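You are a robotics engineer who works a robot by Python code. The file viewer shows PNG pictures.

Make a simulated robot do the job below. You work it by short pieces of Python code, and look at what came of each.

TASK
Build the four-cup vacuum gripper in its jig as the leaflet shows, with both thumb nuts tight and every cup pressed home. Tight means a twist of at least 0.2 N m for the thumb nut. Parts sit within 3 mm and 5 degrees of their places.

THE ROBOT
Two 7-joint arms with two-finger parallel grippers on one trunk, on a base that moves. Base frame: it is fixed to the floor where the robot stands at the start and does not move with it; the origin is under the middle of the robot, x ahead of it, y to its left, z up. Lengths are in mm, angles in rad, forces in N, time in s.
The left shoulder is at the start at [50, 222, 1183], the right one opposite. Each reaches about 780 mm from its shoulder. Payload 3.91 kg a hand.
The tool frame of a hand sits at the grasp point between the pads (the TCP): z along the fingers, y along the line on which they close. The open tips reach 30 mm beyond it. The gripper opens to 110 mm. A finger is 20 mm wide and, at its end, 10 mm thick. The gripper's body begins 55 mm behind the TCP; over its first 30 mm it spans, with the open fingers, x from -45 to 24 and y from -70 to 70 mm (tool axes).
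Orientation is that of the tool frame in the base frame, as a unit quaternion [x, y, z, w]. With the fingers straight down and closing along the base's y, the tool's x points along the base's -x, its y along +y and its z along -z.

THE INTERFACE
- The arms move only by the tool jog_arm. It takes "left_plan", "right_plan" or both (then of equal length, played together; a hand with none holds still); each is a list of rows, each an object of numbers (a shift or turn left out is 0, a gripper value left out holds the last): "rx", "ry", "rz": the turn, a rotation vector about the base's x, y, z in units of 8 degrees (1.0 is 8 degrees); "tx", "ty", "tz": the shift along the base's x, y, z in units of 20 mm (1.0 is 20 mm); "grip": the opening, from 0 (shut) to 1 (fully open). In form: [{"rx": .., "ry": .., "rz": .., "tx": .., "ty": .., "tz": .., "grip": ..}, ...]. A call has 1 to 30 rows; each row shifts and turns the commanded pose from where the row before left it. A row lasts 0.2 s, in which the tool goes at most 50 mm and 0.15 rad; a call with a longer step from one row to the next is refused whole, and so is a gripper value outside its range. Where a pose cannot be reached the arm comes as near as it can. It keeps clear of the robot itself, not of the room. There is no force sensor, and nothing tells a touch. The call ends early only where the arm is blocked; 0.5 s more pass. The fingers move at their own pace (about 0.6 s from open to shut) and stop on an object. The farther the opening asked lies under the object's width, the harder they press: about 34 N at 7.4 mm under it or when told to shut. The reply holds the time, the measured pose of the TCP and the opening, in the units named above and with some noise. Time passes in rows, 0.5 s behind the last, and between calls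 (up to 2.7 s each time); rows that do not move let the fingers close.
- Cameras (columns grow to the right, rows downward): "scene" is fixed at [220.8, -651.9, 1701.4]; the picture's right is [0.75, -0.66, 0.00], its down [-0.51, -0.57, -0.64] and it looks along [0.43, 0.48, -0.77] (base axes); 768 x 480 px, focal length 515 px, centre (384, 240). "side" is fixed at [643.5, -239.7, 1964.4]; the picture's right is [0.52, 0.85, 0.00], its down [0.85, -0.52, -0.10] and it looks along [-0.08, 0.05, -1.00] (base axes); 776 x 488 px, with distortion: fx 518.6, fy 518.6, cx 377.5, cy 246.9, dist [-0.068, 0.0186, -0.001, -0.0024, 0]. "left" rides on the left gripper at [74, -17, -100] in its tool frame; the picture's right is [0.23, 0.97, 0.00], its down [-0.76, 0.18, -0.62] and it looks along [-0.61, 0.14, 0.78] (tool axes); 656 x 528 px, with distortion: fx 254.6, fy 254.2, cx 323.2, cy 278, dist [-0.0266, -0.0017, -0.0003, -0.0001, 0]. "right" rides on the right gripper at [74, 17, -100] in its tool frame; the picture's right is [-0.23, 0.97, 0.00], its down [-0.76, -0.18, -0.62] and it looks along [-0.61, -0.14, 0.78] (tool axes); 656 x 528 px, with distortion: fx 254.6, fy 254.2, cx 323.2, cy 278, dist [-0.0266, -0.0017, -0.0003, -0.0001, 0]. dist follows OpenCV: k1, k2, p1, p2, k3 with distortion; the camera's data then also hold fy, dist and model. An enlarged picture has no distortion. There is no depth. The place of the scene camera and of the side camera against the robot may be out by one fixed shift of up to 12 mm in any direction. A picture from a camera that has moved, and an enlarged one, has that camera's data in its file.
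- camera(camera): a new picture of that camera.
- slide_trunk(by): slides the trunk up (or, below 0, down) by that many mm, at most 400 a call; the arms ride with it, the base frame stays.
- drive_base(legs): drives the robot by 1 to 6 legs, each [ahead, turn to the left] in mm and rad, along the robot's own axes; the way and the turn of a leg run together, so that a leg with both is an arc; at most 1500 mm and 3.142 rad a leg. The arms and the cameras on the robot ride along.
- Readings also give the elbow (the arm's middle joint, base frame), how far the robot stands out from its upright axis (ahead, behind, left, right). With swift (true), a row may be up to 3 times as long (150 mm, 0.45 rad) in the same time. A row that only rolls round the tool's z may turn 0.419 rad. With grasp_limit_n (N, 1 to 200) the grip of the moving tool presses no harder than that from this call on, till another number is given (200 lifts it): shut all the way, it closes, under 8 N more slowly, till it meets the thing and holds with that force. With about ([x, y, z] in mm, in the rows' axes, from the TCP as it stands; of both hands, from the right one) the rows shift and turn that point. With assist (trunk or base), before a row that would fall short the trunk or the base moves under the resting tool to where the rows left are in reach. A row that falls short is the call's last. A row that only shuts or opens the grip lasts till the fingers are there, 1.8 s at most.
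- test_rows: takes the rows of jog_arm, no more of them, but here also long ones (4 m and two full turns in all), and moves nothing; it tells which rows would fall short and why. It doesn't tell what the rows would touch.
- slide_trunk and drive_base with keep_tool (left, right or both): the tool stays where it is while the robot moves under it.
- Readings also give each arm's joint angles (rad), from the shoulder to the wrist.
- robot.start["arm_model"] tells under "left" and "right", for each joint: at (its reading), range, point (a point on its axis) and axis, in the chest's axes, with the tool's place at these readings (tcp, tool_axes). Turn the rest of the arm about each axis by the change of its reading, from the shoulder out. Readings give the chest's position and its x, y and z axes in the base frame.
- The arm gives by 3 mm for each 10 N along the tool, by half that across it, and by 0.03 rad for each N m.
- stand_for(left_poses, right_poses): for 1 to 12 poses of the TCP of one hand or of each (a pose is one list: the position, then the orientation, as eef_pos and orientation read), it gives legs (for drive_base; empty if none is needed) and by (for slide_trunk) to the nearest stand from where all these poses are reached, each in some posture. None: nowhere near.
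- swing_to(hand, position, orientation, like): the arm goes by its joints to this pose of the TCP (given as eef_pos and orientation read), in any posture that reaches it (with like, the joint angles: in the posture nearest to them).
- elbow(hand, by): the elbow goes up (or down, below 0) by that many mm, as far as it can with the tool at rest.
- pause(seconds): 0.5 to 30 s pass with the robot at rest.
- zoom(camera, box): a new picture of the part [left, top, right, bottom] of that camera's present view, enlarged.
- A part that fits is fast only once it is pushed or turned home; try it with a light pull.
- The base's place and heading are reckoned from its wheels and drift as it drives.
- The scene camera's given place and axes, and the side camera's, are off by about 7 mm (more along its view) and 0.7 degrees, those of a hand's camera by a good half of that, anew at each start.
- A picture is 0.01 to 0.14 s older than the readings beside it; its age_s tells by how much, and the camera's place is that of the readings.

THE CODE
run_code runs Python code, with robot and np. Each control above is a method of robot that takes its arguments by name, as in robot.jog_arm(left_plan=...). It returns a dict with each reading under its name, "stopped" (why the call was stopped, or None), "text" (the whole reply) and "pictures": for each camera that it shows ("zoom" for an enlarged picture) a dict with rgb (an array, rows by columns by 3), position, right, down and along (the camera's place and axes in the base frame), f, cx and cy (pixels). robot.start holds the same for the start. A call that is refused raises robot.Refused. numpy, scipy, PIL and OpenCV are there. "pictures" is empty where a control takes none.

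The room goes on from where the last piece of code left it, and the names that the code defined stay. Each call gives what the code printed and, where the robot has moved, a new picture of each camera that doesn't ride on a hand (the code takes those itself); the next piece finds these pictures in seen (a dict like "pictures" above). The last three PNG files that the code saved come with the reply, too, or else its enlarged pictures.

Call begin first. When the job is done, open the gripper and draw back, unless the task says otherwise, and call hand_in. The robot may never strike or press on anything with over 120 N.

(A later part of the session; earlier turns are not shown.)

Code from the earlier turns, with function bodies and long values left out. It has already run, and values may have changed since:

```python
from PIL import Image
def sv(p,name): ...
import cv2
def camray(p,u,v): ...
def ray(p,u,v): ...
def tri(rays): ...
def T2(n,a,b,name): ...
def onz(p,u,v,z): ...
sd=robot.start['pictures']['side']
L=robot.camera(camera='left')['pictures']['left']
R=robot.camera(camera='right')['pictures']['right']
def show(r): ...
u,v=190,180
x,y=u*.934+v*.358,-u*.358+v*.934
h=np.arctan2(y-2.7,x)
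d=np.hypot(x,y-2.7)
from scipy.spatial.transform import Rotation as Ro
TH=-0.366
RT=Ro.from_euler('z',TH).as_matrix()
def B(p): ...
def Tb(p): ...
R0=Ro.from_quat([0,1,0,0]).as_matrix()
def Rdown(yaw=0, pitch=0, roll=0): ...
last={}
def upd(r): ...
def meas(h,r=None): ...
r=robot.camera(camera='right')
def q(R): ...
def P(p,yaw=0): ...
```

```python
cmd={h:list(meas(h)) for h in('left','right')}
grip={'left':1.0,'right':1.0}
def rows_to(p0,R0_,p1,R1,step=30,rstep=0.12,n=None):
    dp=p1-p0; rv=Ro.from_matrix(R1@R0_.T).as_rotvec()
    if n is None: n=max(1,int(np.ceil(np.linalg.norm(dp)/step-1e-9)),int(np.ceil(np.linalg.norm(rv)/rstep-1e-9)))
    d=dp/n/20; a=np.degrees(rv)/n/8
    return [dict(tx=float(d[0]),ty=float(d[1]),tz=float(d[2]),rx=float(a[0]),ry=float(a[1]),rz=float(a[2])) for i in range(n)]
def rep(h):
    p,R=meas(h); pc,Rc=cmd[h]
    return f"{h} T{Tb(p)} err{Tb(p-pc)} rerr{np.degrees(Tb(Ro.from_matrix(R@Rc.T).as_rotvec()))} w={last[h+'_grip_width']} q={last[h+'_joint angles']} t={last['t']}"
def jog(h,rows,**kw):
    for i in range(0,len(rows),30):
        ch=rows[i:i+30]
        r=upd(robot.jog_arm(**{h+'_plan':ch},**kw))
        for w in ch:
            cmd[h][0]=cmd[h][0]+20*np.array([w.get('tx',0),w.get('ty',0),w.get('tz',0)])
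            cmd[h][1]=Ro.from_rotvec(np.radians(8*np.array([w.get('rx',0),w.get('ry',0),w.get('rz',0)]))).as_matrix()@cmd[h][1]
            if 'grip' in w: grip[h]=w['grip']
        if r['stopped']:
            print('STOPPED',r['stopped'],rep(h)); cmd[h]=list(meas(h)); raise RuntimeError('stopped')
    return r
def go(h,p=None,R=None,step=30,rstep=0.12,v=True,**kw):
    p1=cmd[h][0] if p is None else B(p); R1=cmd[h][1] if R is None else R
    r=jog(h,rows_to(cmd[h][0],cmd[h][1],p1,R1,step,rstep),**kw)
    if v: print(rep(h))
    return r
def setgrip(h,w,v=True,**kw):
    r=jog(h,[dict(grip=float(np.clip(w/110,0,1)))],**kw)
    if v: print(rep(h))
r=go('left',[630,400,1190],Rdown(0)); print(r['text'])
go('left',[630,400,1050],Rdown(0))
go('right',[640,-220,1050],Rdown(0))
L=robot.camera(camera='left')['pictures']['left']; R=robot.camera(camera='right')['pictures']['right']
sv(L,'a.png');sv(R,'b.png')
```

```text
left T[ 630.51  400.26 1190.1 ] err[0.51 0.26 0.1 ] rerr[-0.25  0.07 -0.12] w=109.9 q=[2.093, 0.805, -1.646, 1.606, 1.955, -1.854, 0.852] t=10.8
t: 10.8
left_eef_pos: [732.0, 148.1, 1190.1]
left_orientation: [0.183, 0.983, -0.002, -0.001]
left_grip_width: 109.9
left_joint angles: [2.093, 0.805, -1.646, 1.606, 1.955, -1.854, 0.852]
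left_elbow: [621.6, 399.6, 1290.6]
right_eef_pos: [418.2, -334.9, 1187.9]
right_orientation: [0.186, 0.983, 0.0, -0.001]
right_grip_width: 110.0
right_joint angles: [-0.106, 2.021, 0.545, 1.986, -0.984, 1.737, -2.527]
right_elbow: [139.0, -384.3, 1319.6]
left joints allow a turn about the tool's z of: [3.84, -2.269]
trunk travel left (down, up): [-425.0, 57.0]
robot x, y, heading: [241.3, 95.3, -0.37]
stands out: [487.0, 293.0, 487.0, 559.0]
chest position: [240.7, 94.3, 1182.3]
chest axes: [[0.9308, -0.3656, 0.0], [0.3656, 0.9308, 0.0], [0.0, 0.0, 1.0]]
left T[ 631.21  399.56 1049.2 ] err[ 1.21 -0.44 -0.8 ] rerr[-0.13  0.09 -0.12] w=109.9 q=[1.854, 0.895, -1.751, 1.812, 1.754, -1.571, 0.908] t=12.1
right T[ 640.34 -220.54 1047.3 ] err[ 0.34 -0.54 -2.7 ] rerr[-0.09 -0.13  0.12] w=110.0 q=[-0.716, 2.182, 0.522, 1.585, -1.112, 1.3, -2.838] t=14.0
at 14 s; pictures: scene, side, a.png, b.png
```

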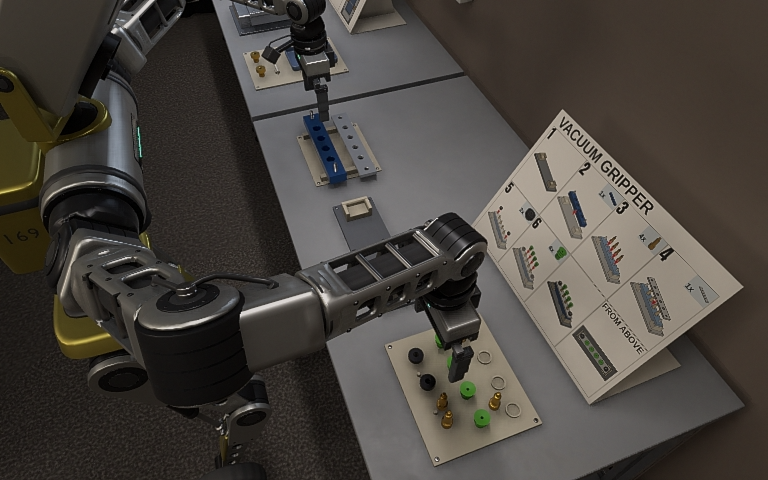

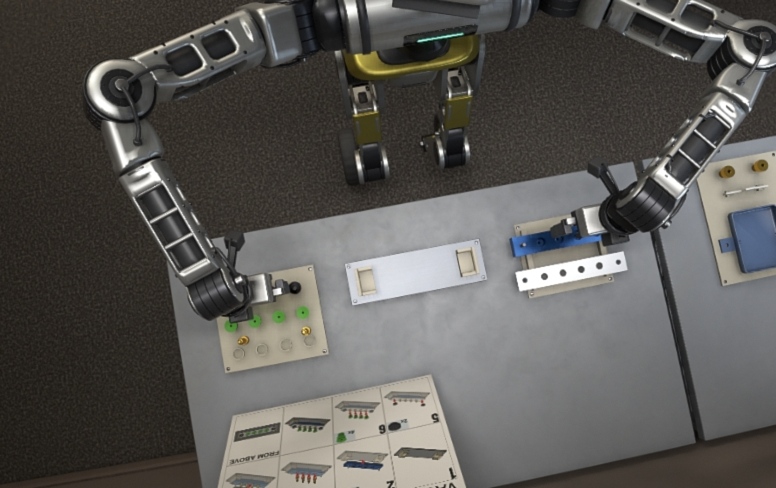

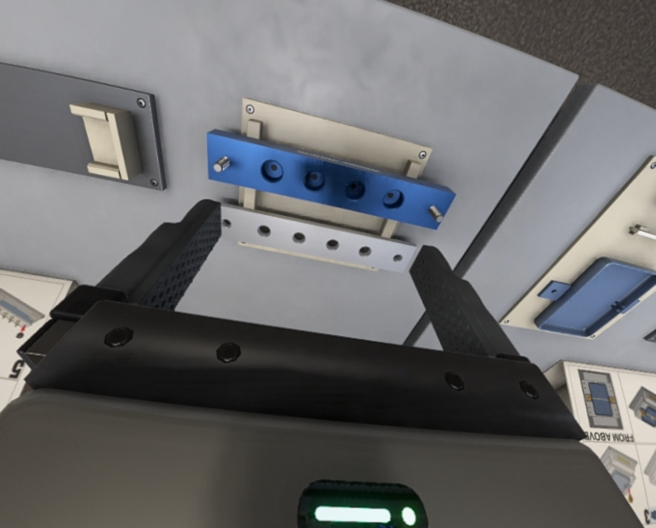

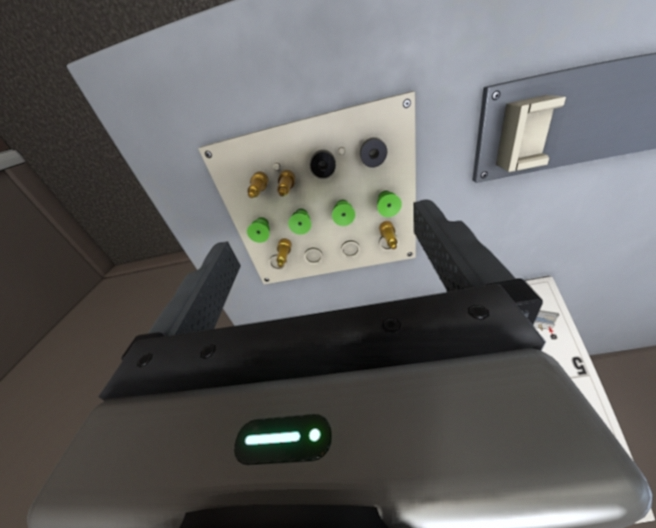

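```python
from PIL import ImageDraw
CAL={c:np.zeros(6) for c in('left','right','side','scene')}
class Cam:
    def __init__(s,p,name):
        s.name=name; s.rgb=p['rgb']; s.p0=Tb(p['position'])
        M=RT.T@np.stack([p['right'],p['down'],p['along']],1); U,_,Vt=np.linalg.svd(M); s.R0=U@Vt
        s.f=p['f']; s.fy=p.get('fy',p['f']); s.cx=p['cx']; s.cy=p['cy']; s.dist=p.get('dist')
    def pose(s,c=None):
        c=CAL[s.name] if c is None else c
        return s.p0+s.R0@c[:3], s.R0@Ro.from_rotvec(c[3:]).as_matrix()
    def proj(s,X,c=None):
        p,R=s.pose(c); Y=(np.asarray(X,float)-p)@R
        x=Y[...,0]/Y[...,2]; y=Y[...,1]/Y[...,2]
        if s.dist is not None:
            k1,k2,p1,p2,k3=s.dist; r2=x*x+y*y; g=1+k1*r2+k2*r2*r2
            x,y=x*g+2*p1*x*y+p2*(r2+2*x*x), y*g+p1*(r2+2*y*y)+2*p2*x*y
        return np.stack([x*s.f+s.cx,y*s.fy+s.cy],-1)
    def ray(s,u,v,c=None):
        x=(u-s.cx)/s.f; y=(v-s.cy)/s.fy
        if s.dist is not None: x,y=cv2.undistortPoints(np.array([[[x,y]]],float),np.eye(3),np.array(s.dist,float))[0,0]
        p,R=s.pose(c); d=R@np.array([x,y,1.]); return p,d/np.linalg.norm(d)
    def onz(s,u,v,z):
        o,d=s.ray(u,v); return o+d*(z-o[2])/d[2]
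def snap(name): return Cam(robot.camera(camera=name)['pictures'][name],name)
def zoomat(c,X,zf=6):
    u,v=c.proj(X); H,W=c.rgb.shape[:2]; w,h=W/zf,H/zf
    if not(0<=u<W and 0<=v<H): return None
    l=np.clip(u-w/2,0,W-w); t=np.clip(v-h/2,0,H-h)
    return Cam(robot.zoom(camera=c.name,box=[int(l),int(t),int(l+w),int(t+h)])['pictures']['zoom'],c.name)
def ortho(z,X,size,res=0.1):
    # image axes: right = +v, down = +u
    su,sv_=(size,size) if np.isscalar(size) else size
    a=(np.arange(int(su/res))-(int(su/res)-1)/2)*res; b=(np.arange(int(sv_/res))-(int(sv_/res)-1)/2)*res
    U,V=np.meshgrid(X[0]+a,X[1]+b,indexing='ij'); Pp=np.stack([U,V,np.full_like(U,X[2])],-1)
    px=z.proj(Pp).astype(np.float32)-PO
    return cv2.remap(z.rgb,px[...,0],px[...,1],cv2.INTER_LINEAR)
PO=0.5
def mont(ims,cols=4,name='a.png'):
    h=max(i.shape[0] for i in ims)+4; w=max(i.shape[1] for i in ims)+4
    rows=(len(ims)+cols-1)//cols; o=np.full((rows*h,cols*w,3),255,np.uint8)
    for k,i in enumerate(ims): o[k//cols*h:k//cols*h+i.shape[0],k%cols*w:k%cols*w+i.shape[1]]=i
    Image.fromarray(o).save(name)
F={'t1':[447.21,-519.06,879.4],'t2':[519.84,-329.89,881.65],'t3':[681.86,-391.49,880.8],'t4':[609.4,-581.68,878.84],
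 'j1':[557.85,-258.08,884.55],'j2':[626.7,-284.01,884.08],'j3':[654.99,-4.73,886.62],'j4':[724.11,-30.73,886.61],
 'r1':[675.25,89.21,881.44],'r2':[736.74,249.54,883.33],'r3':[870.26,199.14,881.78]}
F={k:Tb(v) for k,v in F.items()}
print(F)
cl=snap('left'); cr=snap('right')
ims=[]
for c,ks in((cr,['t1','t2','t3','t4','j1','j2']),(cl,['j3','j4','r1','r2'])):
    for k in ks:
        z=zoomat(c,F[k]); ims.append(ortho(z,F[k],50,0.2))
mont(ims,5)
```

```text
{'t1': array([ 603.35, -324.63,  879.4 ]), 't2': array([ 603.47, -122.  ,  881.65]), 't3': array([ 776.81, -121.53,  880.8 ]), 't4': array([ 777.21, -325.06,  878.84]), 'j1': array([613.26, -41.34, 884.55]), 'j2': array([686.83, -40.91, 884.08]), 'j3': array([613.3 , 229.99, 886.62]), 'j4': array([687.15, 230.45, 886.61]), 'r1': array([598.6 , 324.96, 881.44]), 'r2': array([598.64, 496.68, 883.33]), 'r3': array([741.35, 497.4 , 881.78])}
at 14 s; pictures: a.png
```

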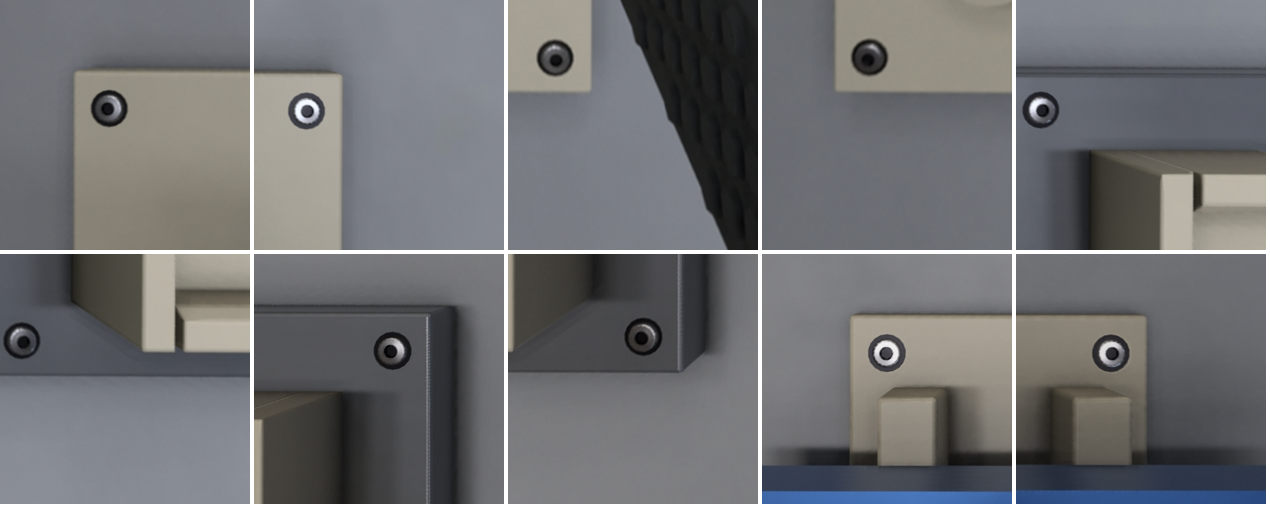

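```python
from scipy import ndimage as ndi
from scipy.optimize import least_squares
def gray(im): return im.astype(np.float32)@np.float32([.3,.59,.11])
def circ_search(g,rpx,sign,maxoff=None):
    # sign=+1: brighter outside
    g=ndi.gaussian_filter(np.log(g+8),1.0); gy,gx=np.gradient(g)
    m=np.hypot(gx,gy); s=np.percentile(m,85)+1e-4; gx=gx/(m+s); gy=gy/(m+s)
    n=int(rpx+4); Y,X=np.mgrid[-n:n+1,-n:n+1].astype(np.float32); rr=np.hypot(X,Y)+1e-6
    k=np.exp(-(rr-rpx)**2/2/1.0); k/=k.sum()
    sc_=sign*(cv2.filter2D(gx,-1,(k*X/rr).astype(np.float32),borderType=0)+cv2.filter2D(gy,-1,(k*Y/rr).astype(np.float32),borderType=0))
    if maxoff:
        Y,X=np.indices(g.shape); sc_[np.hypot(Y-g.shape[0]/2,X-g.shape[1]/2)>maxoff]=-9
    i,j=np.unravel_index(np.argmax(sc_),g.shape); return np.array([i,j],float),sc_[i,j]
def circ_fit(g,c,rpx,sign,win=4,angs=None,fixr=False):
    g=ndi.gaussian_filter(g,0.8); th=np.radians(np.arange(0,360,4) if angs is None else angs); r0=rpx
    for it in range(3):
        rs=np.arange(-win,win+.01,.25)+rpx
        pr=ndi.map_coordinates(g,[c[0]+np.cos(th)[:,None]*rs,c[1]+np.sin(th)[:,None]*rs],order=1)
        d=np.gradient(pr,axis=1); d=d*sign if sign else np.abs(d); d=ndi.gaussian_filter1d(d,2,axis=1)
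        k=d.argmax(1); ok=(k>0)&(k<len(rs)-1)&(d.max(1)>0.25*np.median(d.max(1))); re=rs[k]
        Pp=np.stack([c[0]+np.cos(th)*re,c[1]+np.sin(th)*re],1)[ok]
        if len(Pp)<8: return c,rpx,9,0
        s=least_squares(lambda x:np.hypot(*(Pp-x[:2]).T)-(r0 if fixr else x[2]),[*c,rpx],loss='cauchy',f_scale=0.5)
        c=s.x[:2]; rpx=r0 if fixr else s.x[2]
    return c,rpx,np.median(np.abs(s.fun)),(np.abs(s.fun)<1.2).sum()/len(th)
def findcirc(c,X,r,sign,search=22,res=0.1,z=None,ch=gray,**kw):
    z=z or zoomat(c,X)
    if z is None: return None
    X=np.array(X,float); size=2*(search+r+2)
    im=ortho(z,X,size,res*2); cc,s=circ_search(ch(im),r/res/2,sign,search/res/2)
    X1=X+np.r_[(cc-(im.shape[0]-1)/2)*res*2,0]
    im=ortho(z,X1,2*r+6,res); m=(im.shape[0]-1)/2
    cc,rr,e,fr=circ_fit(ch(im),np.array([m,m]),r/res,sign,**kw)
    X2=X1+np.r_[(cc-m)*res,0]
    im=im.copy(); 
    for a in np.radians(np.arange(0,360,15)):
        y,x=int(round(cc[0]+rr*np.cos(a))),int(round(cc[1]+rr*np.sin(a)))
        if 0<=y<im.shape[0] and 0<=x<im.shape[1]: im[y,x]=(255,0,0)
    px=z.proj(X2); z2=Cam.__new__(Cam); z2.__dict__=dict(z.__dict__); z2.rgb=None
    return dict(X=X2,r=rr*res,e=e*res,fr=fr,s=s,im=im,cam=z2,px=px)
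OBS=[]
def collect(h,keys,search=22):
    c=snap(h); out=[]
    for k in keys:
        u,v=c.proj(F[k])
        if not(15<u<640 and 10<v<330): continue
        if ((F[k]-c.pose()[0])@c.pose()[1])[2]<50 or np.linalg.norm(F[k]-c.pose()[0])>420: continue
        o=findcirc(c,F[k],3.6,1,search)
        if o and o['s']>0.42 and o['fr']>0.7 and abs(o['r']-3.6)<0.35:
            o['k']=k;o['pose']=len(POSES); OBS.append(o); out.append(k)
    POSES.append((h,c)); print(h,len(POSES)-1,out)
POSES=[]
F['r4']=np.array([741.3,325,881.])
KR=['t1','t2','t3','t4','j1','j2','j3','j4']; KL=['j1','j2','j3','j4','r1','r2','r3','r4']
collect('right',KR); collect('left',KL)
for p,R_ in [([680,-220,1020],Rdown(-45)),([690,-220,1030],Rdown(-90)),([690,-120,1010],Rdown(-90)),([690,-120,1040],Rdown(-135)),([660,-100,1020],Rdown(-170)),([660,-20,1020],Rdown(-90)),([660,80,1040],Rdown(-90)),([670,80,1030],Rdown(-30)),([690,-60,1000],Rdown(-10))]:
    go('right',p,R_); upd(robot.pause(seconds=0.5)); collect('right',KR)
mont([o['im'] for o in OBS],10)
```

```text
right 0 ['t1', 't2', 't3', 't4', 'j1', 'j2']
left 1 ['j3', 'j4', 'r1', 'r2']
right T[ 678.53 -221.   1017.9 ] err[-1.47 -1.   -2.1 ] rerr[-0.36 -0.04 -0.2 ] w=110.0 q=[-0.864, 2.34, 0.469, 1.4, -0.972, 1.18, -2.154] t=15.9
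right 2 ['t1', 't3', 't4']
right T[ 688.33 -221.42 1029.3 ] err[-1.67 -1.42 -0.7 ] rerr[-0.25  0.04  0.03] w=110.0 q=[-0.833, 2.431, 0.367, 1.346, -0.834, 1.154, -1.449] t=18.2
right 3 ['t1', 't2', 't4']
right T[ 688.68 -120.62 1008.5 ] err[-1.32 -0.62 -1.5 ] rerr[-0.35  0.1   0.03] w=110.0 q=[-0.939, 2.492, 0.595, 1.501, -0.986, 1.124, -1.114] t=19.8
right 4 ['t2', 't3', 'j1', 'j2']
right T[ 688.51 -121.01 1038.5 ] err[-1.49 -1.01 -1.5 ] rerr[-0.06  0.1  -0.02] w=110.0 q=[-0.894, 2.48, 0.625, 1.482, -0.969, 1.204, -0.344] t=22.2
right 5 ['t2', 't3', 't4', 'j1', 'j2']
right T[ 657.63  -99.97 1019.3 ] err[-2.37  0.03 -0.7 ] rerr[-0.22 -0.06 -0.28] w=110.0 q=[-0.869, 2.442, 0.623, 1.667, -1.047, 1.136, 0.414] t=24.3
right 6 ['t1', 't2', 'j1', 'j2']
right T[ 658.26  -20.58 1020.1 ] err[-1.74 -0.58  0.1 ] rerr[-0.28  0.19  0.19] w=110.0 q=[-1.028, 2.532, 0.888, 1.674, -1.145, 1.216, -0.75] t=27.6
right 7 ['t2', 'j1', 'j2']
right T[ 657.42   19.9  1028.5 ] err[ -2.58 -60.1  -11.5 ] rerr[ 0.09 -0.06  0.03] w=110.0 q=[-1.164, 2.559, 1.121, 1.656, -1.244, 1.335, -0.623] t=28.8
right 8 ['t2', 'j1', 'j2']
right T[ 661.     17.84 1024.2 ] err[ -9.   -62.16  -5.8 ] rerr[  0.12  -0.01 -36.35] w=110.0 q=[-1.166, 2.562, 1.108, 1.641, -1.241, 1.325, -1.047] t=30.3
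right 9 ['t2', 't3', 'j1', 'j2']
right T[ 680.52 -122.25  995.3 ] err[ -9.48 -62.25  -4.7 ] rerr[  0.47  -0.07 -36.28] w=110.0 q=[-1.065, 2.36, 0.808, 1.541, -1.18, 1.21, -1.791] t=32.3
right 10 ['t2', 't3', 'j1', 'j2']
at 33 s; pictures: scene, side, a.png
```

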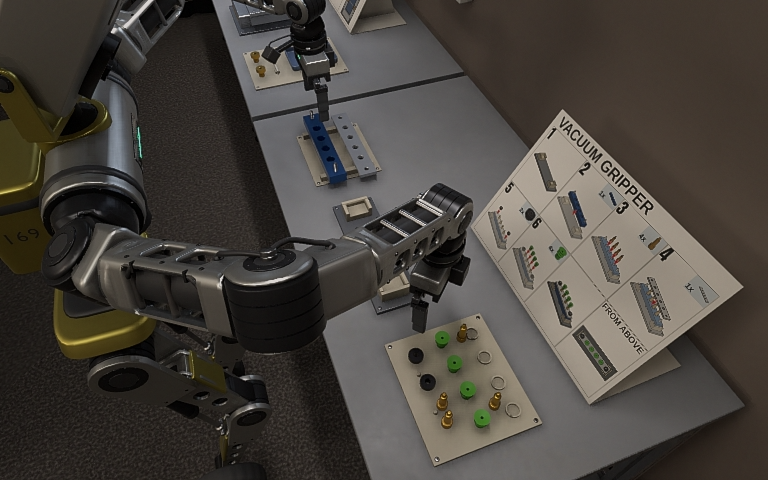

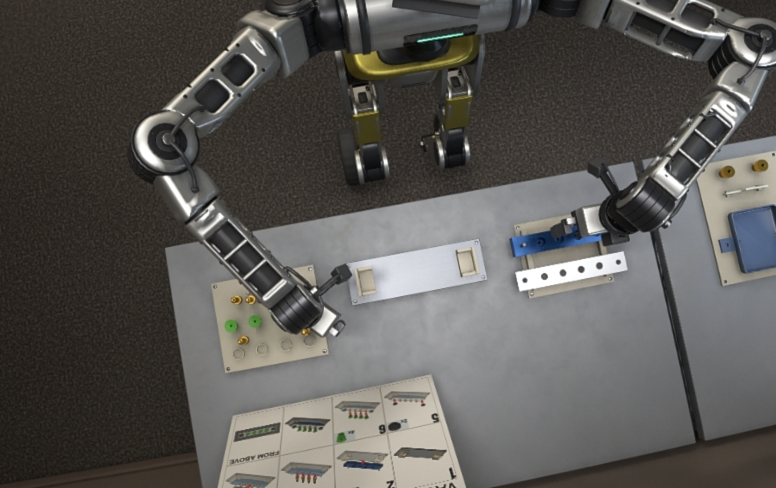

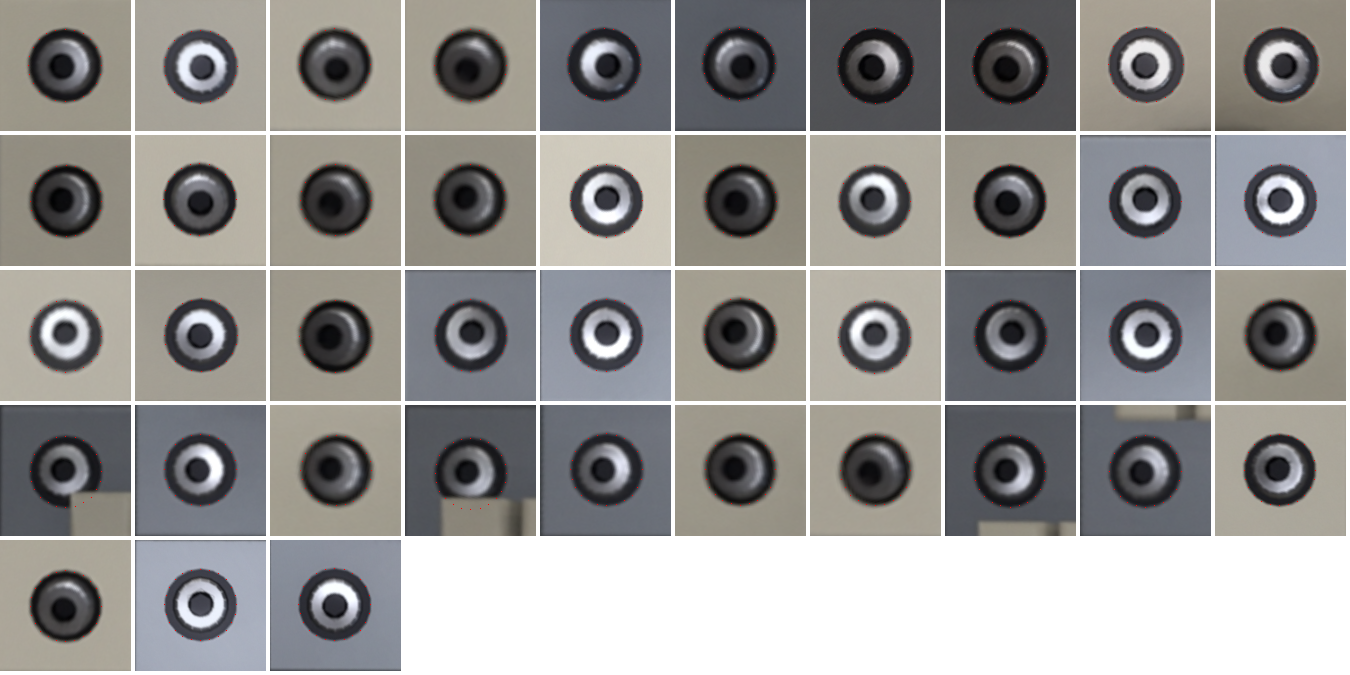

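```python
cmd['right']=list(meas('right'))
def BA(cams,obs=None,verbose=True):
    obs=[o for o in (obs or OBS) if o['cam'].name in cams]
    ks=sorted({o['k'] for o in obs}); ks=[k for k in ks if sum(o['k']==k for o in obs)>=2]; obs=[o for o in obs if o['k'] in ks]
    def res(x):
        out=[]
        for o in obs:
            i=cams.index(o['cam'].name); c=x[6*i:6*i+6]*[1,1,1,.01,.01,.01]; X=x[6*len(cams)+3*ks.index(o['k']):][:3]
            p,d=o['cam'].ray(*o['px'],c); e=np.cross(X-p,d); out+=list(e)
        for i in range(len(cams)): out+=list(x[6*i:6*i+3]/5*.3)+list(x[6*i+3:6*i+6]/1*.3)
        return np.array(out)
    x0=np.r_[np.concatenate([CAL[c]/[1,1,1,.01,.01,.01] for c in cams]),np.concatenate([F[k] for k in ks])]
    s=least_squares(res,x0,loss='soft_l1',f_scale=0.5)
    cov=np.linalg.inv(s.jac.T@s.jac)*np.mean(s.fun**2)*1.5; sdv=np.sqrt(np.diag(cov))
    for i,c in enumerate(cams): CAL[c]=s.x[6*i:6*i+6]*[1,1,1,.01,.01,.01]; print(c,CAL[c][:3],np.degrees(CAL[c][3:]),'sd',sdv[6*i:6*i+6])
    for j,k in enumerate(ks): F[k]=s.x[6*len(cams)+3*j:][:3]; print(k,F[k],sdv[6*len(cams)+3*j:][:3])
    print('rms',np.sqrt(np.mean(s.fun[:3*len(obs)]**2)*3))
    if verbose:
        for pi in sorted({o['pose'] for o in obs}):
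            print(pi,[(o['k'],(o['cam'].onz(*o['px'],F[o['k']][2])-F[o['k']])[:2].round(2).tolist()) for o in obs if o['pose']==pi])
BA(['right'])
h='right'
t=robot.test_rows(right_plan=rows_to(cmd[h][0],cmd[h][1],B([650,200,1000]),Rdown(-90),n=12)); print(t)
```

```text
right [ 1.34 -1.57 -2.62] [-0.47  0.13  0.02] sd [0.87 5.51 6.92 0.35 0.27 0.17]
j1 [613.71 -48.07 865.  ] [0.3  0.31 8.86]
j2 [687.93 -48.36 865.32] [0.26 0.28 8.86]
t1 [ 602.4  -333.91  863.87] [0.49 0.93 8.98]
t2 [ 603.19 -129.54  862.76] [0.31 0.32 8.89]
t3 [ 777.43 -129.58  864.24] [0.42 0.39 8.93]
t4 [ 776.49 -334.11  863.91] [0.55 0.84 8.98]
rms 0.7425787976423069
0 [('t1', [-0.23, 0.39]), ('t2', [-0.15, 0.17]), ('t3', [0.01, -0.46]), ('t4', [0.19, -0.41]), ('j1', [-0.31, 0.05]), ('j2', [-0.22, 0.12])]
2 [('t1', [0.2, 2.37]), ('t3', [0.0, 0.66]), ('t4', [0.3, 0.93])]
3 [('t1', [-0.24, -0.73]), ('t2', [-0.06, -1.2]), ('t4', [-0.31, -1.75])]
4 [('t2', [0.3, -0.74]), ('t3', [0.48, -1.12]), ('j1', [0.34, -0.94]), ('j2', [0.28, -0.92])]
5 [('t2', [-0.04, 1.18]), ('t3', [-0.02, 0.59]), ('t4', [-0.04, 0.82]), ('j1', [0.16, 0.79]), ('j2', [0.06, 0.64])]
6 [('t1', [0.15, -0.7]), ('t2', [-0.23, 0.17]), ('j1', [-0.16, 0.19]), ('j2', [0.27, 0.05])]
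7 [('t2', [-0.05, 0.17]), ('j1', [-0.1, 0.08]), ('j2', [-0.34, 0.13])]
8 [('t2', [0.26, -1.22]), ('j1', [0.36, -0.91]), ('j2', [0.38, -1.04])]
9 [('t2', [-0.28, 0.5]), ('t3', [-0.6, 0.24]), ('j1', [-0.32, 0.36]), ('j2', [-0.54, 0.25])]
10 [('t2', [0.24, 0.16]), ('t3', [0.15, -0.07]), ('j1', [0.03, -0.11]), ('j2', [0.03, -0.03])]
{'stopped': None, 'text': 'right hand would fall short: row 5, 6, 7, 8, 9, 10, 11, 12 (row 5: joint 1, 2 at its end (1 is at the shoulder); short by 10.0 mm and 0.017 rad; another posture of the arm reaches the last pose; with assist the robot looks for a place from which the rows are in reach)', 'right hand would fall short': 'row 5, 6, 7, 8, 9, 10, 11, 12 (row 5: joint 1, 2 at its end (1 is at the shoulder); short by 10.0 mm and 0.017 rad; another posture of the arm reaches the last pose; with assist the robot looks for a place from which the rows are in reach)', 'pictures': {}}
at 33 s; pictures: scene, side
```

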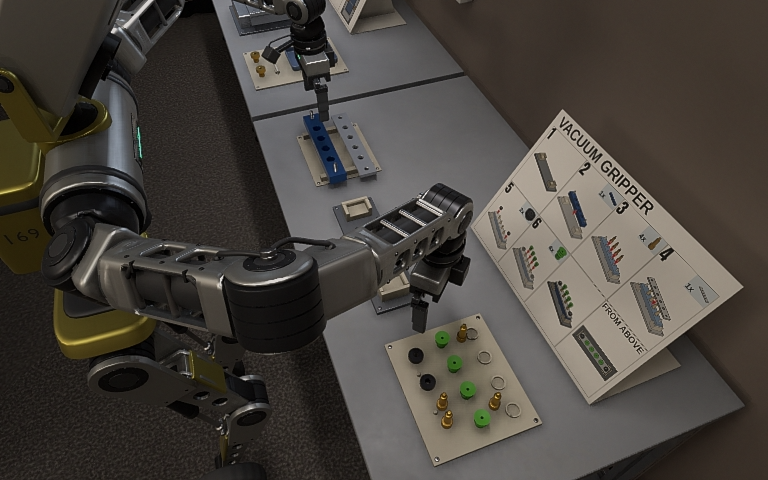

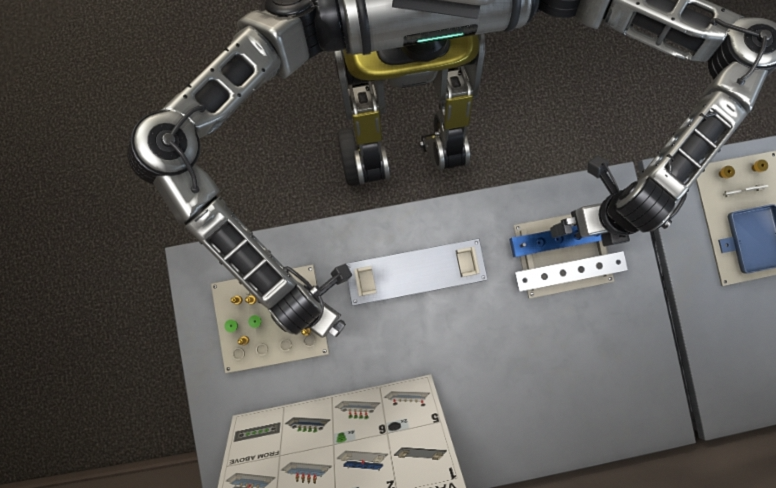

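```python
AM=robot.start['arm_model']
def FK(h,qq,chest=None):
    m=AM[h]; Rr=np.eye(3); t=np.zeros(3); pts=[]
    for i in range(7):
        a=np.array(m['axis'][i]); a=a/np.linalg.norm(a); p=np.array(m['point'][i]); Ri=Ro.from_rotvec(a*(qq[i]-m['at'][i])).as_matrix()
        pts.append(Rr@p+t); t=Rr@(p-Ri@p)+t; Rr=Rr@Ri
    cp=np.array(last['chest position']); CA=np.array(last['chest axes']).T
    f=lambda x:Tb(cp+CA@x)
    return f(Rr@np.array(m['tcp'])+t),CA@Rr@np.array(m['tool_axes']).T,[f(x) for x in pts]
print(FK('right',last['right_joint angles'])[0],Tb(meas('right')[0]))
def IK(h,p,R,q0,ez=None):
    rg=np.array(AM[h]['range'])
    def f(x):
        pp,RR,pts=FK(h,x); r=[*(pp-p),*(Ro.from_matrix(RR@R.T).as_rotvec()*200)]
        if ez is not None: r.append((pts[3][2]-ez)*.05)
        return r
    s=least_squares(f,np.clip(q0,rg[:,0]+.01,rg[:,1]-.01),bounds=(rg[:,0],rg[:,1]))
    return s.x,np.linalg.norm(s.fun[:6]),FK(h,s.x)[2][3]
rng=np.random.default_rng(0); rg=np.array(AM['right']['range'])
sols=[]
for i in range(30):
    x,e,el=IK('right',np.array([650,0,1050.]),Rdown(-90),rng.uniform(rg[:,0],rg[:,1]),1180)
    if e<.5 and not any(np.abs(x-s).max()<.1 for s in sols): sols.append(x); print(x,el)
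```

```text
[ 680.45 -120.96  993.48] [ 680.32 -122.    995.3 ]
[ 1.55  0.7  -1.35  1.69 -1.56  1.78 -0.58] [ 478.15 -224.16 1180.  ]
[-1.15  2.47  1.19  1.69  1.88 -1.43  2.5 ] [ 464.   -218.3  1274.32]
[-1.15  2.47  1.19  1.69 -1.26  1.43 -0.64] [ 463.99 -218.31 1274.32]
[ 1.55  0.7  -1.35  1.69  1.58 -1.78  2.56] [ 478.16 -224.15 1180.  ]
at 33 s; pictures: none, as the robot has not moved
```

```python
def jog(h,rows,check=True,tol=12,**kw):
    for i in range(0,len(rows),30):
        ch=rows[i:i+30]
        if check and any(abs(w.get(k,0))>0 for w in ch for k in('tx','ty','tz','rx','ry','rz')):
            t=robot.test_rows(**{h+'_plan':ch})
            if any('short' in k for k in t): raise RuntimeError(t['text'])
        r=upd(robot.jog_arm(**{h+'_plan':ch},**kw))
        for w in ch:
            cmd[h][0]=cmd[h][0]+20*np.array([w.get('tx',0),w.get('ty',0),w.get('tz',0)])
            cmd[h][1]=Ro.from_rotvec(np.radians(8*np.array([w.get('rx',0),w.get('ry',0),w.get('rz',0)]))).as_matrix()@cmd[h][1]
            if 'grip' in w: grip[h]=w['grip']
        odd=[k for k in r if 'short' in k or 'block' in k]
        if r['stopped'] or odd or np.linalg.norm(meas(h)[0]-cmd[h][0])>tol:
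            print('STOPPED',r['text'],rep(h)); cmd[h]=list(meas(h)); raise RuntimeError('stopped')
    return r
go('right',[580,-200,1150],Rdown(-60))
x,e,el=IK('right',np.array([580,-200,1150.]),Rdown(-60),[1.55,0.7,-1.35,1.69,-1.56,1.78,-0.58],1220); print(x,e,el)
r=upd(robot.swing_to(hand='right',position=B([580,-200,1150]).tolist(),orientation=q(Rdown(-60)),like=x.tolist())); print(r['text'])
cmd['right']=[B([580,-200,1150]),Rdown(-60)]; print(rep('right'))
```

```text
right T[ 580.33 -201.99 1149.1 ] err[ 0.33 -1.99 -0.9 ] rerr[ 0.29  0.14 -0.02] w=110.0 q=[-0.511, 2.011, 0.761, 1.745, -1.152, 1.691, -1.635] t=34.6
[ 1.88  1.23 -1.42  1.75 -1.38  1.99 -1.54] 4.1106489998040815e-13 [ 347.32 -321.59 1220.  ]
t: 39.5
left_eef_pos: [733.9, 148.6, 1049.9]
left_orientation: [0.183, 0.983, -0.001, 0.0]
left_grip_width: 109.9
left_joint angles: [1.868, 0.894, -1.763, 1.81, 1.761, -1.566, 0.906]
left_elbow: [632.0, 415.2, 1234.9]
right_eef_pos: [470.1, -394.6, 1150.0]
right_orientation: [0.649, 0.76, 0.001, -0.001]
right_grip_width: 110.0
right_joint angles: [1.843, 1.229, -1.372, 1.747, -1.384, 2.002, -1.532]
right_elbow: [210.1, -427.2, 1219.2]
trunk travel left (down, up): [-425.0, 57.0]
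robot x, y, heading: [241.3, 95.3, -0.37]
stands out: [487.0, 293.0, 509.0, 559.0]
chest position: [240.3, 96.5, 1181.7]
chest axes: [[0.9308, -0.3656, 0.0], [0.3656, 0.9308, 0.0], [0.0, 0.0, 1.0]]
right T[ 580.18 -200.22 1150.  ] err[ 0.18 -0.22  0.  ] rerr[ 0.15  0.07 -0.02] w=110.0 q=[1.843, 1.229, -1.372, 1.747, -1.384, 2.002, -1.532] t=39.5
at 40 s; pictures: scene, side
```

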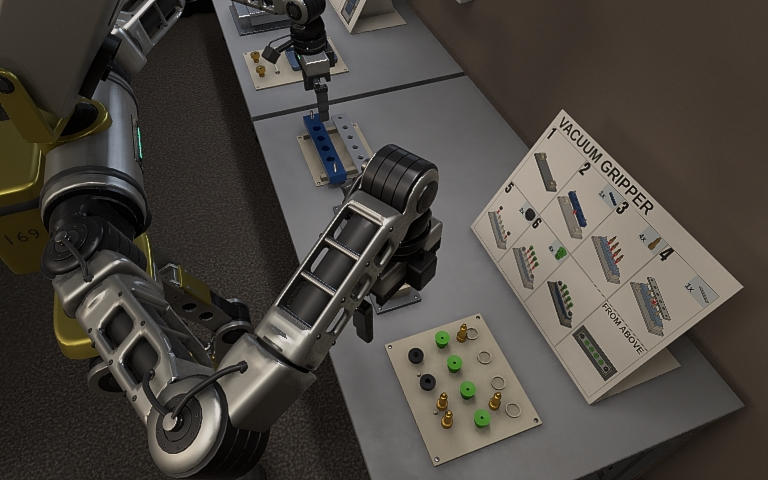

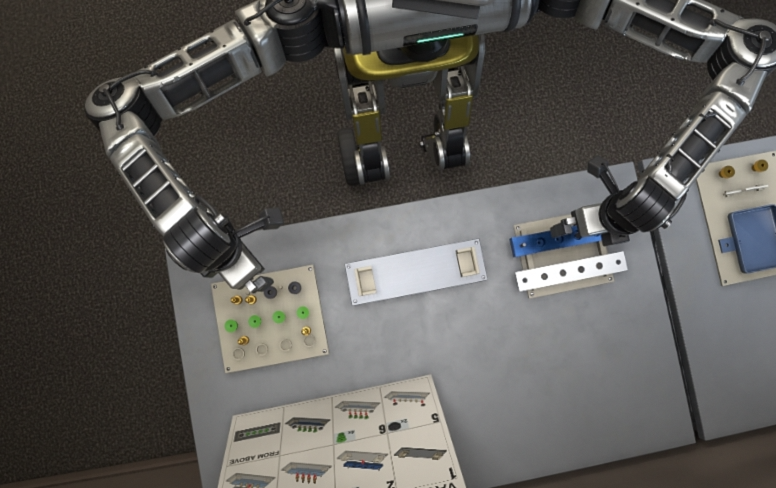

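```python
def settle(s=1.5): return upd(robot.pause(seconds=s))
n0=len(OBS)
for p,R_ in [([690,-220,1020],Rdown(-90)),([660,-150,1030],Rdown(-90,0,-20)),([660,-120,1030],Rdown(-90,0,20)),([690,-120,1030],Rdown(-90,-20,0)),([610,-120,1030],Rdown(-90,15,0)),([660,-20,1020],Rdown(-90)),([660,100,1040],Rdown(-90)),([660,100,1040],Rdown(0)),([660,100,1040],Rdown(-45)),([660,200,1010],Rdown(-90)),([620,100,1040],Rdown(-170))]:
    try: go('right',p,R_)
    except RuntimeError as e: print(e); continue
    settle(); collect('right',KR)
BA(['right'],OBS[n0:])
```

```text
right T[ 690.47 -221.14 1019.3 ] err[ 0.47 -1.14 -0.7 ] rerr[ 0.06  0.09 -0.06] w=110.0 q=[1.58, 1.011, -1.501, 1.333, -1.585, 1.649, -1.255] t=41.2
right 11 ['t1', 't2', 't3', 't4']
right T[ 660.18 -151.04 1030.1 ] err[ 0.18 -1.04  0.1 ] rerr[-0.07 -0.31  0.08] w=110.0 q=[1.705, 0.897, -1.665, 1.67, -1.747, 1.81, -0.841] t=43.7
right 12 ['t1', 't2', 't3']
right T[ 660.5  -119.75 1031.  ] err[0.5  0.25 1.  ] rerr[-0.03 -0.08  0.27] w=110.0 q=[1.541, 1.07, -1.438, 1.566, -1.278, 1.51, -1.082] t=46.9
right 13 ['t2', 'j1', 'j2']
right T[ 689.98 -119.8  1030.1 ] err[-0.02  0.2   0.1 ] rerr[ 0.13 -0.2  -0.21] w=110.0 q=[1.59, 1.059, -1.503, 1.808, -1.78, 1.393, -0.813] t=49.9
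right 14 ['t2', 't3', 't4', 'j1', 'j2']
right T[ 609.21 -120.88 1029.4 ] err[-0.79 -0.88 -0.6 ] rerr[ 0.29 -0.16 -0.18] w=110.0 q=[1.606, 0.97, -1.511, 1.649, -1.374, 1.854, -0.866] t=53.0
right 15 ['t2', 't3', 'j1', 'j2']
right T[ 659.86  -20.83 1019.6 ] err[-0.14 -0.83 -0.4 ] rerr[ 0.22  0.12 -0.22] w=110.0 q=[1.592, 0.745, -1.515, 1.67, -1.545, 1.635, -0.649] t=55.7
right 16 ['t2', 'j1', 'j2']
right T[ 659.84   98.25 1039.8 ] err[-0.16 -1.75 -0.2 ] rerr[ 0.13  0.19 -0.22] w=110.0 q=[1.623, 0.41, -1.494, 1.536, -1.522, 1.669, -0.445] t=58.6
right 17 ['j1', 'j2', 'j3']
right T[ 659.55  101.25 1041.3 ] err[-0.45  1.25  1.3 ] rerr[ 0.09  0.13 -0.12] w=110.0 q=[1.602, 0.407, -1.466, 1.538, -1.541, 1.688, -2.014] t=63.2
right 18 ['t2', 'j1', 'j3', 'j4']
right T[ 659.33  101.27 1040.9 ] err[-0.67  1.27  0.9 ] rerr[0.16 0.2  0.05] w=110.0 q=[1.616, 0.408, -1.484, 1.539, -1.529, 1.676, -1.232] t=66.4
right 19 ['j2', 'j4']
right T[ 658.97  199.44 1010.1 ] err[-1.03 -0.56  0.1 ] rerr[-0.    0.    0.03] w=110.0 q=[1.578, 0.105, -1.525, 1.314, -1.576, 1.614, -0.37] t=69.9
right 20 ['j3', 'j4']
right T[ 619.25   99.94 1040.5 ] err[-0.75 -0.06  0.5 ] rerr[ 0.09 -0.33 -0.28] w=110.0 q=[1.662, 0.469, -1.522, 1.726, -1.48, 1.644, 1.084] t=74.1
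right 21 ['t2', 'j2', 'j3', 'j4']
right [ 2.58  2.94 -7.65] [-0.47 -0.05 -0.11] sd [0.54 0.61 0.33 0.2  0.14 0.11]
j1 [613.46 -47.92 873.05] [0.2  0.23 0.54]
j2 [687.25 -48.26 872.8 ] [0.2  0.24 0.53]
j3 [614.71 225.67 872.31] [0.24 0.26 0.81]
j4 [688.58 225.55 872.51] [0.24 0.27 0.79]
t1 [ 601.47 -334.27  870.21] [0.58 1.24 1.31]
t2 [ 602.93 -129.28  870.35] [0.22 0.27 0.58]
t3 [ 777.31 -130.35  869.02] [0.53 0.38 1.2 ]
t4 [ 776.78 -337.61  866.52] [0.67 1.77 2.05]
rms 0.4613774377299083
11 [('t1', [-0.4, -0.18]), ('t2', [-0.55, -0.71]), ('t3', [-0.9, -0.33]), ('t4', [-0.36, -0.12])]
12 [('t1', [0.37, 0.26]), ('t2', [0.45, 0.08]), ('t3', [0.22, -0.35])]
13 [('t2', [0.22, 0.1]), ('j1', [0.26, -0.06]), ('j2', [0.59, -0.02])]
14 [('t2', [0.2, 0.33]), ('t3', [-0.25, 0.17]), ('t4', [0.36, 0.13]), ('j1', [0.18, -0.3]), ('j2', [0.04, -0.32])]
15 [('t2', [0.02, 0.22]), ('t3', [0.93, 0.43]), ('j1', [0.02, 0.28]), ('j2', [0.26, 0.38])]
16 [('t2', [-0.1, 0.21]), ('j1', [0.03, 0.39]), ('j2', [0.2, 0.24])]
17 [('j1', [-0.38, -0.15]), ('j2', [-0.25, -0.36]), ('j3', [-0.05, -0.23])]
18 [('t2', [0.12, -0.35]), ('j1', [-0.08, -0.23]), ('j3', [0.03, -0.25]), ('j4', [0.12, -0.5])]
19 [('j2', [-0.62, 0.24]), ('j4', [-0.41, 0.7])]
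20 [('j3', [0.47, 0.19]), ('j4', [0.49, -0.14])]
21 [('t2', [-0.41, -0.2]), ('j2', [-0.18, -0.13]), ('j3', [-0.47, 0.48]), ('j4', [-0.19, 0.07])]
at 76 s; pictures: scene, side, 243_zoom.png, 244_zoom.png, 245_zoom.png
```

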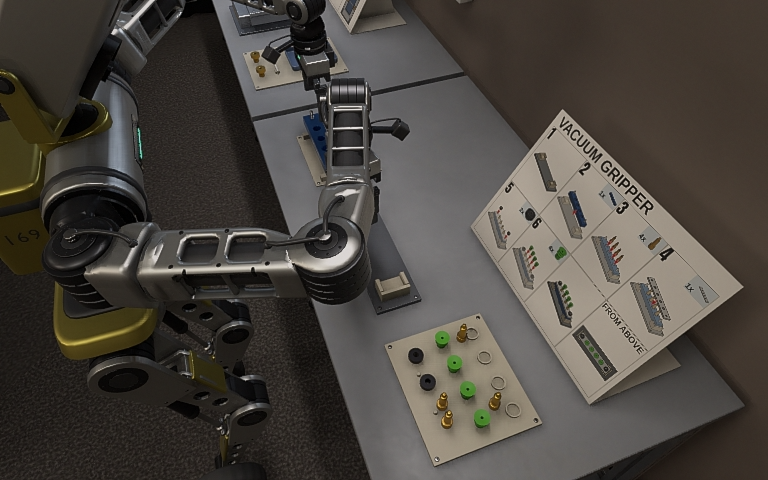

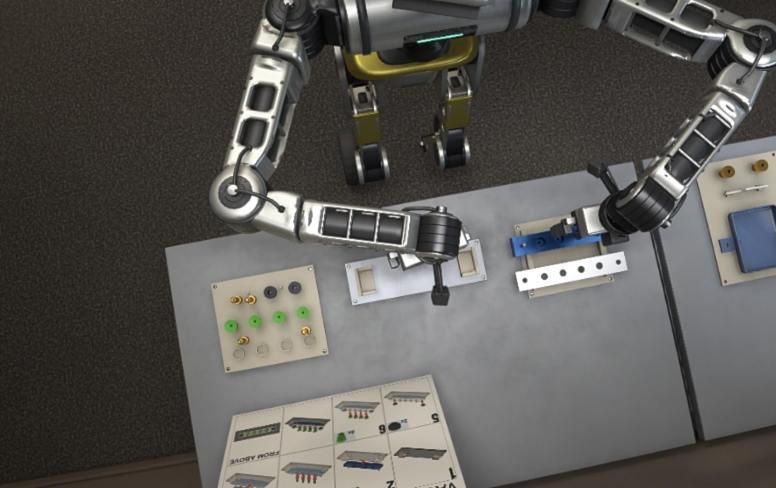

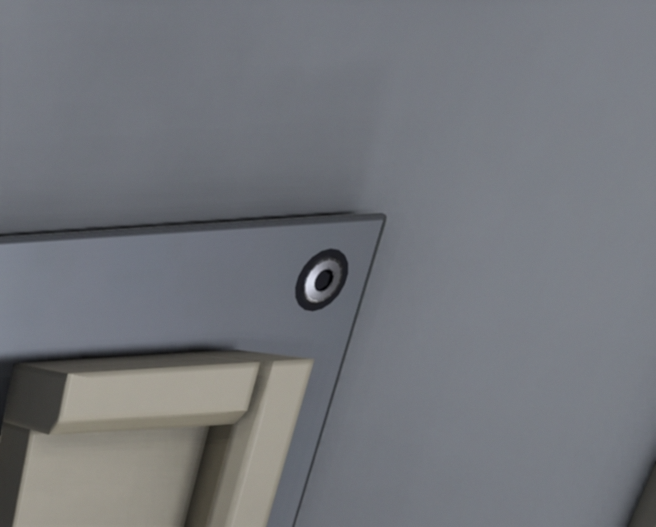

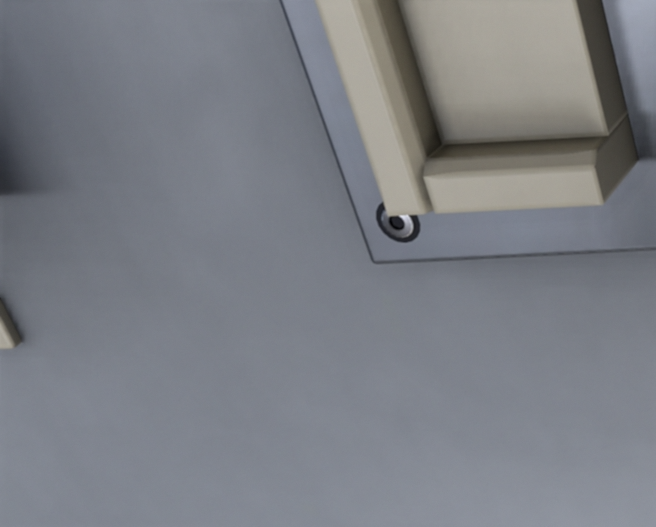

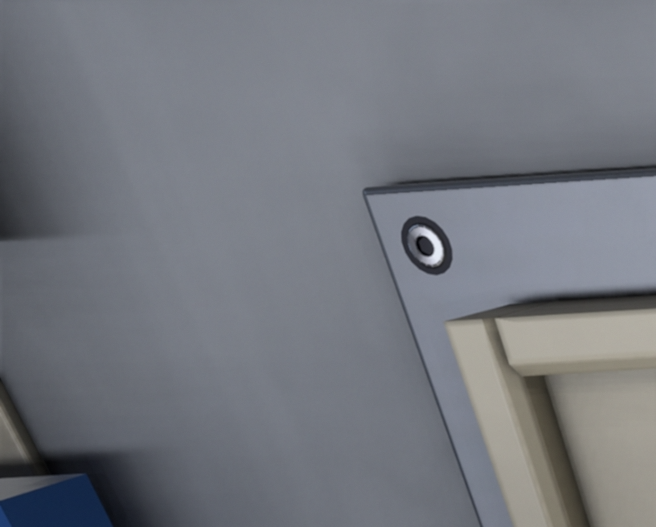

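```python
def blank(): Image.fromarray(np.zeros((8,8,3),np.uint8)).save('z.png')
go('right',[600,-200,1080],Rdown(-90))
n1=len(OBS)
for k in('r1','r2','r3','r4'): F[k]=F[k]+[1,-4,-13]
for p,R_ in [([660,400,1030],Rdown(0)),([660,400,1030],Rdown(45)),([660,380,1030],Rdown(90)),([660,300,1030],Rdown(90,0,20)),([660,270,1030],Rdown(90,0,-20)),([690,270,1030],Rdown(90,-20,0)),([610,270,1030],Rdown(90,15,0)),([660,200,1010],Rdown(90)),([660,100,1040],Rdown(90)),([660,100,1040],Rdown(0)),([660,200,1040],Rdown(-60)),([660,280,1030],Rdown(-90)),([660,280,1030],Rdown(0))]:
    try: go('left',p,R_)
    except RuntimeError as e: print(e); continue
    settle(); collect('left',KL)
BA(['left'],OBS[n1:]); blank()
```

```text
right T[ 598.96 -200.31 1079.3 ] err[-1.04 -0.31 -0.7 ] rerr[0.32 0.06 0.19] w=110.0 q=[1.676, 1.246, -1.405, 1.768, -1.478, 1.822, -1.044] t=78.4
left T[ 661.27  399.09 1028.  ] err[ 1.27 -0.91 -2.  ] rerr[-0.15  0.2  -0.12] w=109.9 q=[1.812, 0.826, -1.777, 1.677, 1.733, -1.527, 0.838] t=79.2
left 22 ['r1', 'r2']
left T[ 660.59  398.62 1029.9 ] err[ 0.59 -1.38 -0.1 ] rerr[-0.16  0.03  0.21] w=109.9 q=[1.854, 0.82, -1.833, 1.679, 1.758, -1.499, 1.621] t=82.5
left 23 ['r2']
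left T[ 660.92  379.89 1028.5 ] err[ 0.92 -0.11 -1.5 ] rerr[0.06 0.09 0.19] w=109.9 q=[1.848, 0.77, -1.84, 1.679, 1.761, -1.48, 2.452] t=85.8
left 24 ['r1', 'r2', 'r3']
left T[ 660.73  300.47 1029.2 ] err[ 0.73  0.47 -0.8 ] rerr[0.2  0.09 0.04] w=109.9 q=[1.874, 0.347, -1.92, 1.527, 1.719, -1.669, 2.686] t=88.4
left 25 ['r1', 'r2', 'r3', 'r4']
left T[ 663.44  269.37 1029.4 ] err[ 3.44 -0.63 -0.6 ] rerr[ 0.06 -0.15 -0.11] w=109.9 q=[1.716, 0.672, -1.686, 1.663, 1.878, -1.244, 2.525] t=91.5
left 26 ['r1', 'r4']
left T[ 692.66  269.12 1029.6 ] err[ 2.66 -0.88 -0.4 ] rerr[-0.07 -0.22  0.02] w=109.9 q=[1.861, 0.518, -1.855, 1.752, 1.456, -1.272, 2.838] t=94.5
left 27 ['r3', 'r4']
left T[ 610.78  269.86 1030.2 ] err[ 0.78 -0.14  0.2 ] rerr[-0.21 -0.07 -0.05] w=109.9 q=[1.799, 0.485, -1.778, 1.599, 2.002, -1.587, 2.653] t=97.6
left 28 ['r1', 'r2', 'r4']
left T[ 661.16  199.32 1008.7 ] err[ 1.16 -0.68 -1.3 ] rerr[ 0.25 -0.04  0.03] w=109.9 q=[1.791, 0.26, -1.817, 1.456, 1.803, -1.415, 2.731] t=100.1
left 29 ['r1', 'r4']
left T[ 661.91  100.12 1038.7 ] err[ 1.91  0.12 -1.3 ] rerr[0.16 0.03 0.03] w=109.9 q=[1.798, -0.063, -1.752, 1.129, 1.857, -1.497, 2.74] t=102.8
left 30 ['r1', 'r4']
left T[ 661.98   99.93 1038.8 ] err[ 1.98 -0.07 -1.2 ] rerr[-0.32 -0.18  0.24] w=109.9 q=[1.733, -0.051, -1.653, 1.134, 1.756, -1.555, 1.189] t=107.3
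left 31 ['r1']
left T[ 661.29  199.26 1039.7 ] err[ 1.29 -0.74 -0.3 ] rerr[ 0.   -0.   -0.11] w=109.9 q=[1.709, 0.281, -1.618, 1.447, 1.702, -1.58, 0.12] t=111.1
left 32 []
left T[ 662.12  279.79 1028.9 ] err[ 2.12 -0.21 -1.1 ] rerr[-0.32 -0.06 -0.06] w=109.9 q=[1.681, 0.524, -1.614, 1.604, 1.667, -1.576, -0.485] t=114.0
left 33 ['r1', 'r4']
left T[ 662.05  279.98 1028.5 ] err[ 2.05 -0.02 -1.5 ] rerr[-0.15  0.2  -0.01] w=109.9 q=[1.73, 0.518, -1.669, 1.597, 1.71, -1.548, 1.079] t=118.7
left 34 ['r1', 'r2']
left [-1.52  1.48  5.58] [0.38 0.06 0.43] sd [0.88 0.87 0.45 0.29 0.26 0.18]
r1 [598.93 321.66 865.85] [0.27 0.25 0.84]
r2 [599.47 496.38 864.9 ] [0.35 0.77 1.15]
r3 [743.26 493.38 866.98] [0.58 1.59 1.7 ]
r4 [743.01 321.06 866.34] [0.33 0.36 0.92]
rms 0.6201727905673547
22 [('r1', [-0.24, 0.18]), ('r2', [-0.01, 0.1])]
23 [('r2', [-0.86, 0.62])]
24 [('r1', [-0.49, -0.31]), ('r2', [-0.4, -0.76]), ('r3', [-0.47, -0.12])]
25 [('r1', [0.5, 0.48]), ('r2', [0.31, 0.47]), ('r3', [0.26, -0.35]), ('r4', [0.43, 0.11])]
26 [('r1', [0.39, 0.18]), ('r4', [-0.19, -0.32])]
27 [('r3', [0.17, 0.56]), ('r4', [-0.01, 0.8])]
28 [('r1', [0.93, 0.49]), ('r2', [0.41, -0.34]), ('r4', [0.04, 0.49])]
29 [('r1', [-0.22, -0.61]), ('r4', [-0.76, -1.45])]
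30 [('r1', [-0.17, 0.81]), ('r4', [0.08, -0.14])]
31 [('r1', [-0.7, -0.18])]
33 [('r1', [0.46, -0.19]), ('r4', [0.29, -0.14])]
34 [('r1', [-0.24, -1.05]), ('r2', [0.29, -0.17])]
at 120 s; pictures: scene, side, z.png
```

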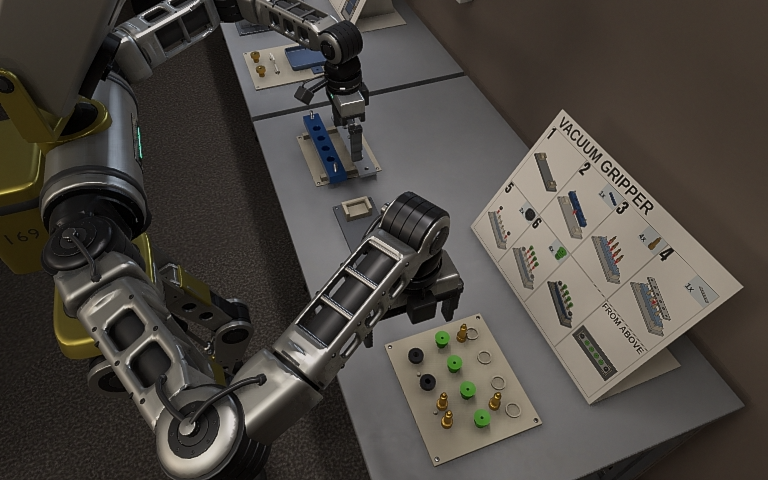

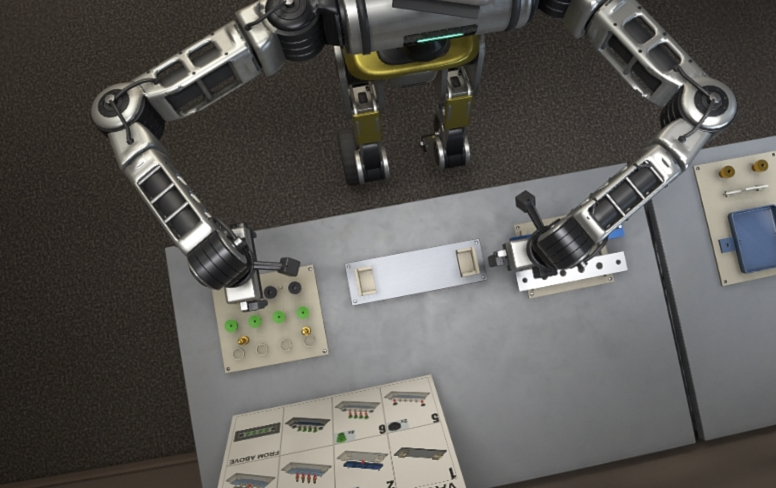

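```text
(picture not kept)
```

```python
c=snap('left'); sv({'rgb':c.rgb},'b.png'); ims=[]
for k in ['j1','j2','j3','j4','r1']:
    print(k,F[k],c.proj(F[k]))
    o=findcirc(c,F[k],3.6,1,22)
    if o: print({a:o[a] for a in('X','r','e','fr','s')}); ims.append(o['im'])
mont(ims,5)
```

```text
j1 [613.46 -47.92 873.05] [-67.13  31.29]
j2 [687.25 -48.26 872.8 ] [-31.19 127.38]
j3 [614.71 225.67 872.31] [274.66 100.63]
{'X': array([613.14, 224.48, 872.31]), 'r': np.float64(3.923576055180255), 'e': np.float64(0.0031915968720042545), 'fr': np.float64(1.0), 's': np.float32(0.77766025)}
j4 [688.58 225.55 872.51] [266.33 187.61]
{'X': array([686.87, 224.1 , 872.51]), 'r': np.float64(3.90421107824057), 'e': np.float64(0.003950418781739274), 'fr': np.float64(1.0), 's': np.float32(0.7005665)}
r1 [598.93 321.66 865.85] [389.36 108.21]
{'X': array([598.7 , 320.67, 865.85]), 'r': np.float64(3.9373672848411503), 'e': np.float64(0.021926775652273633), 'fr': np.float64(1.0), 's': np.float32(0.6735389)}
at 120 s; pictures: b.png, a.png
```

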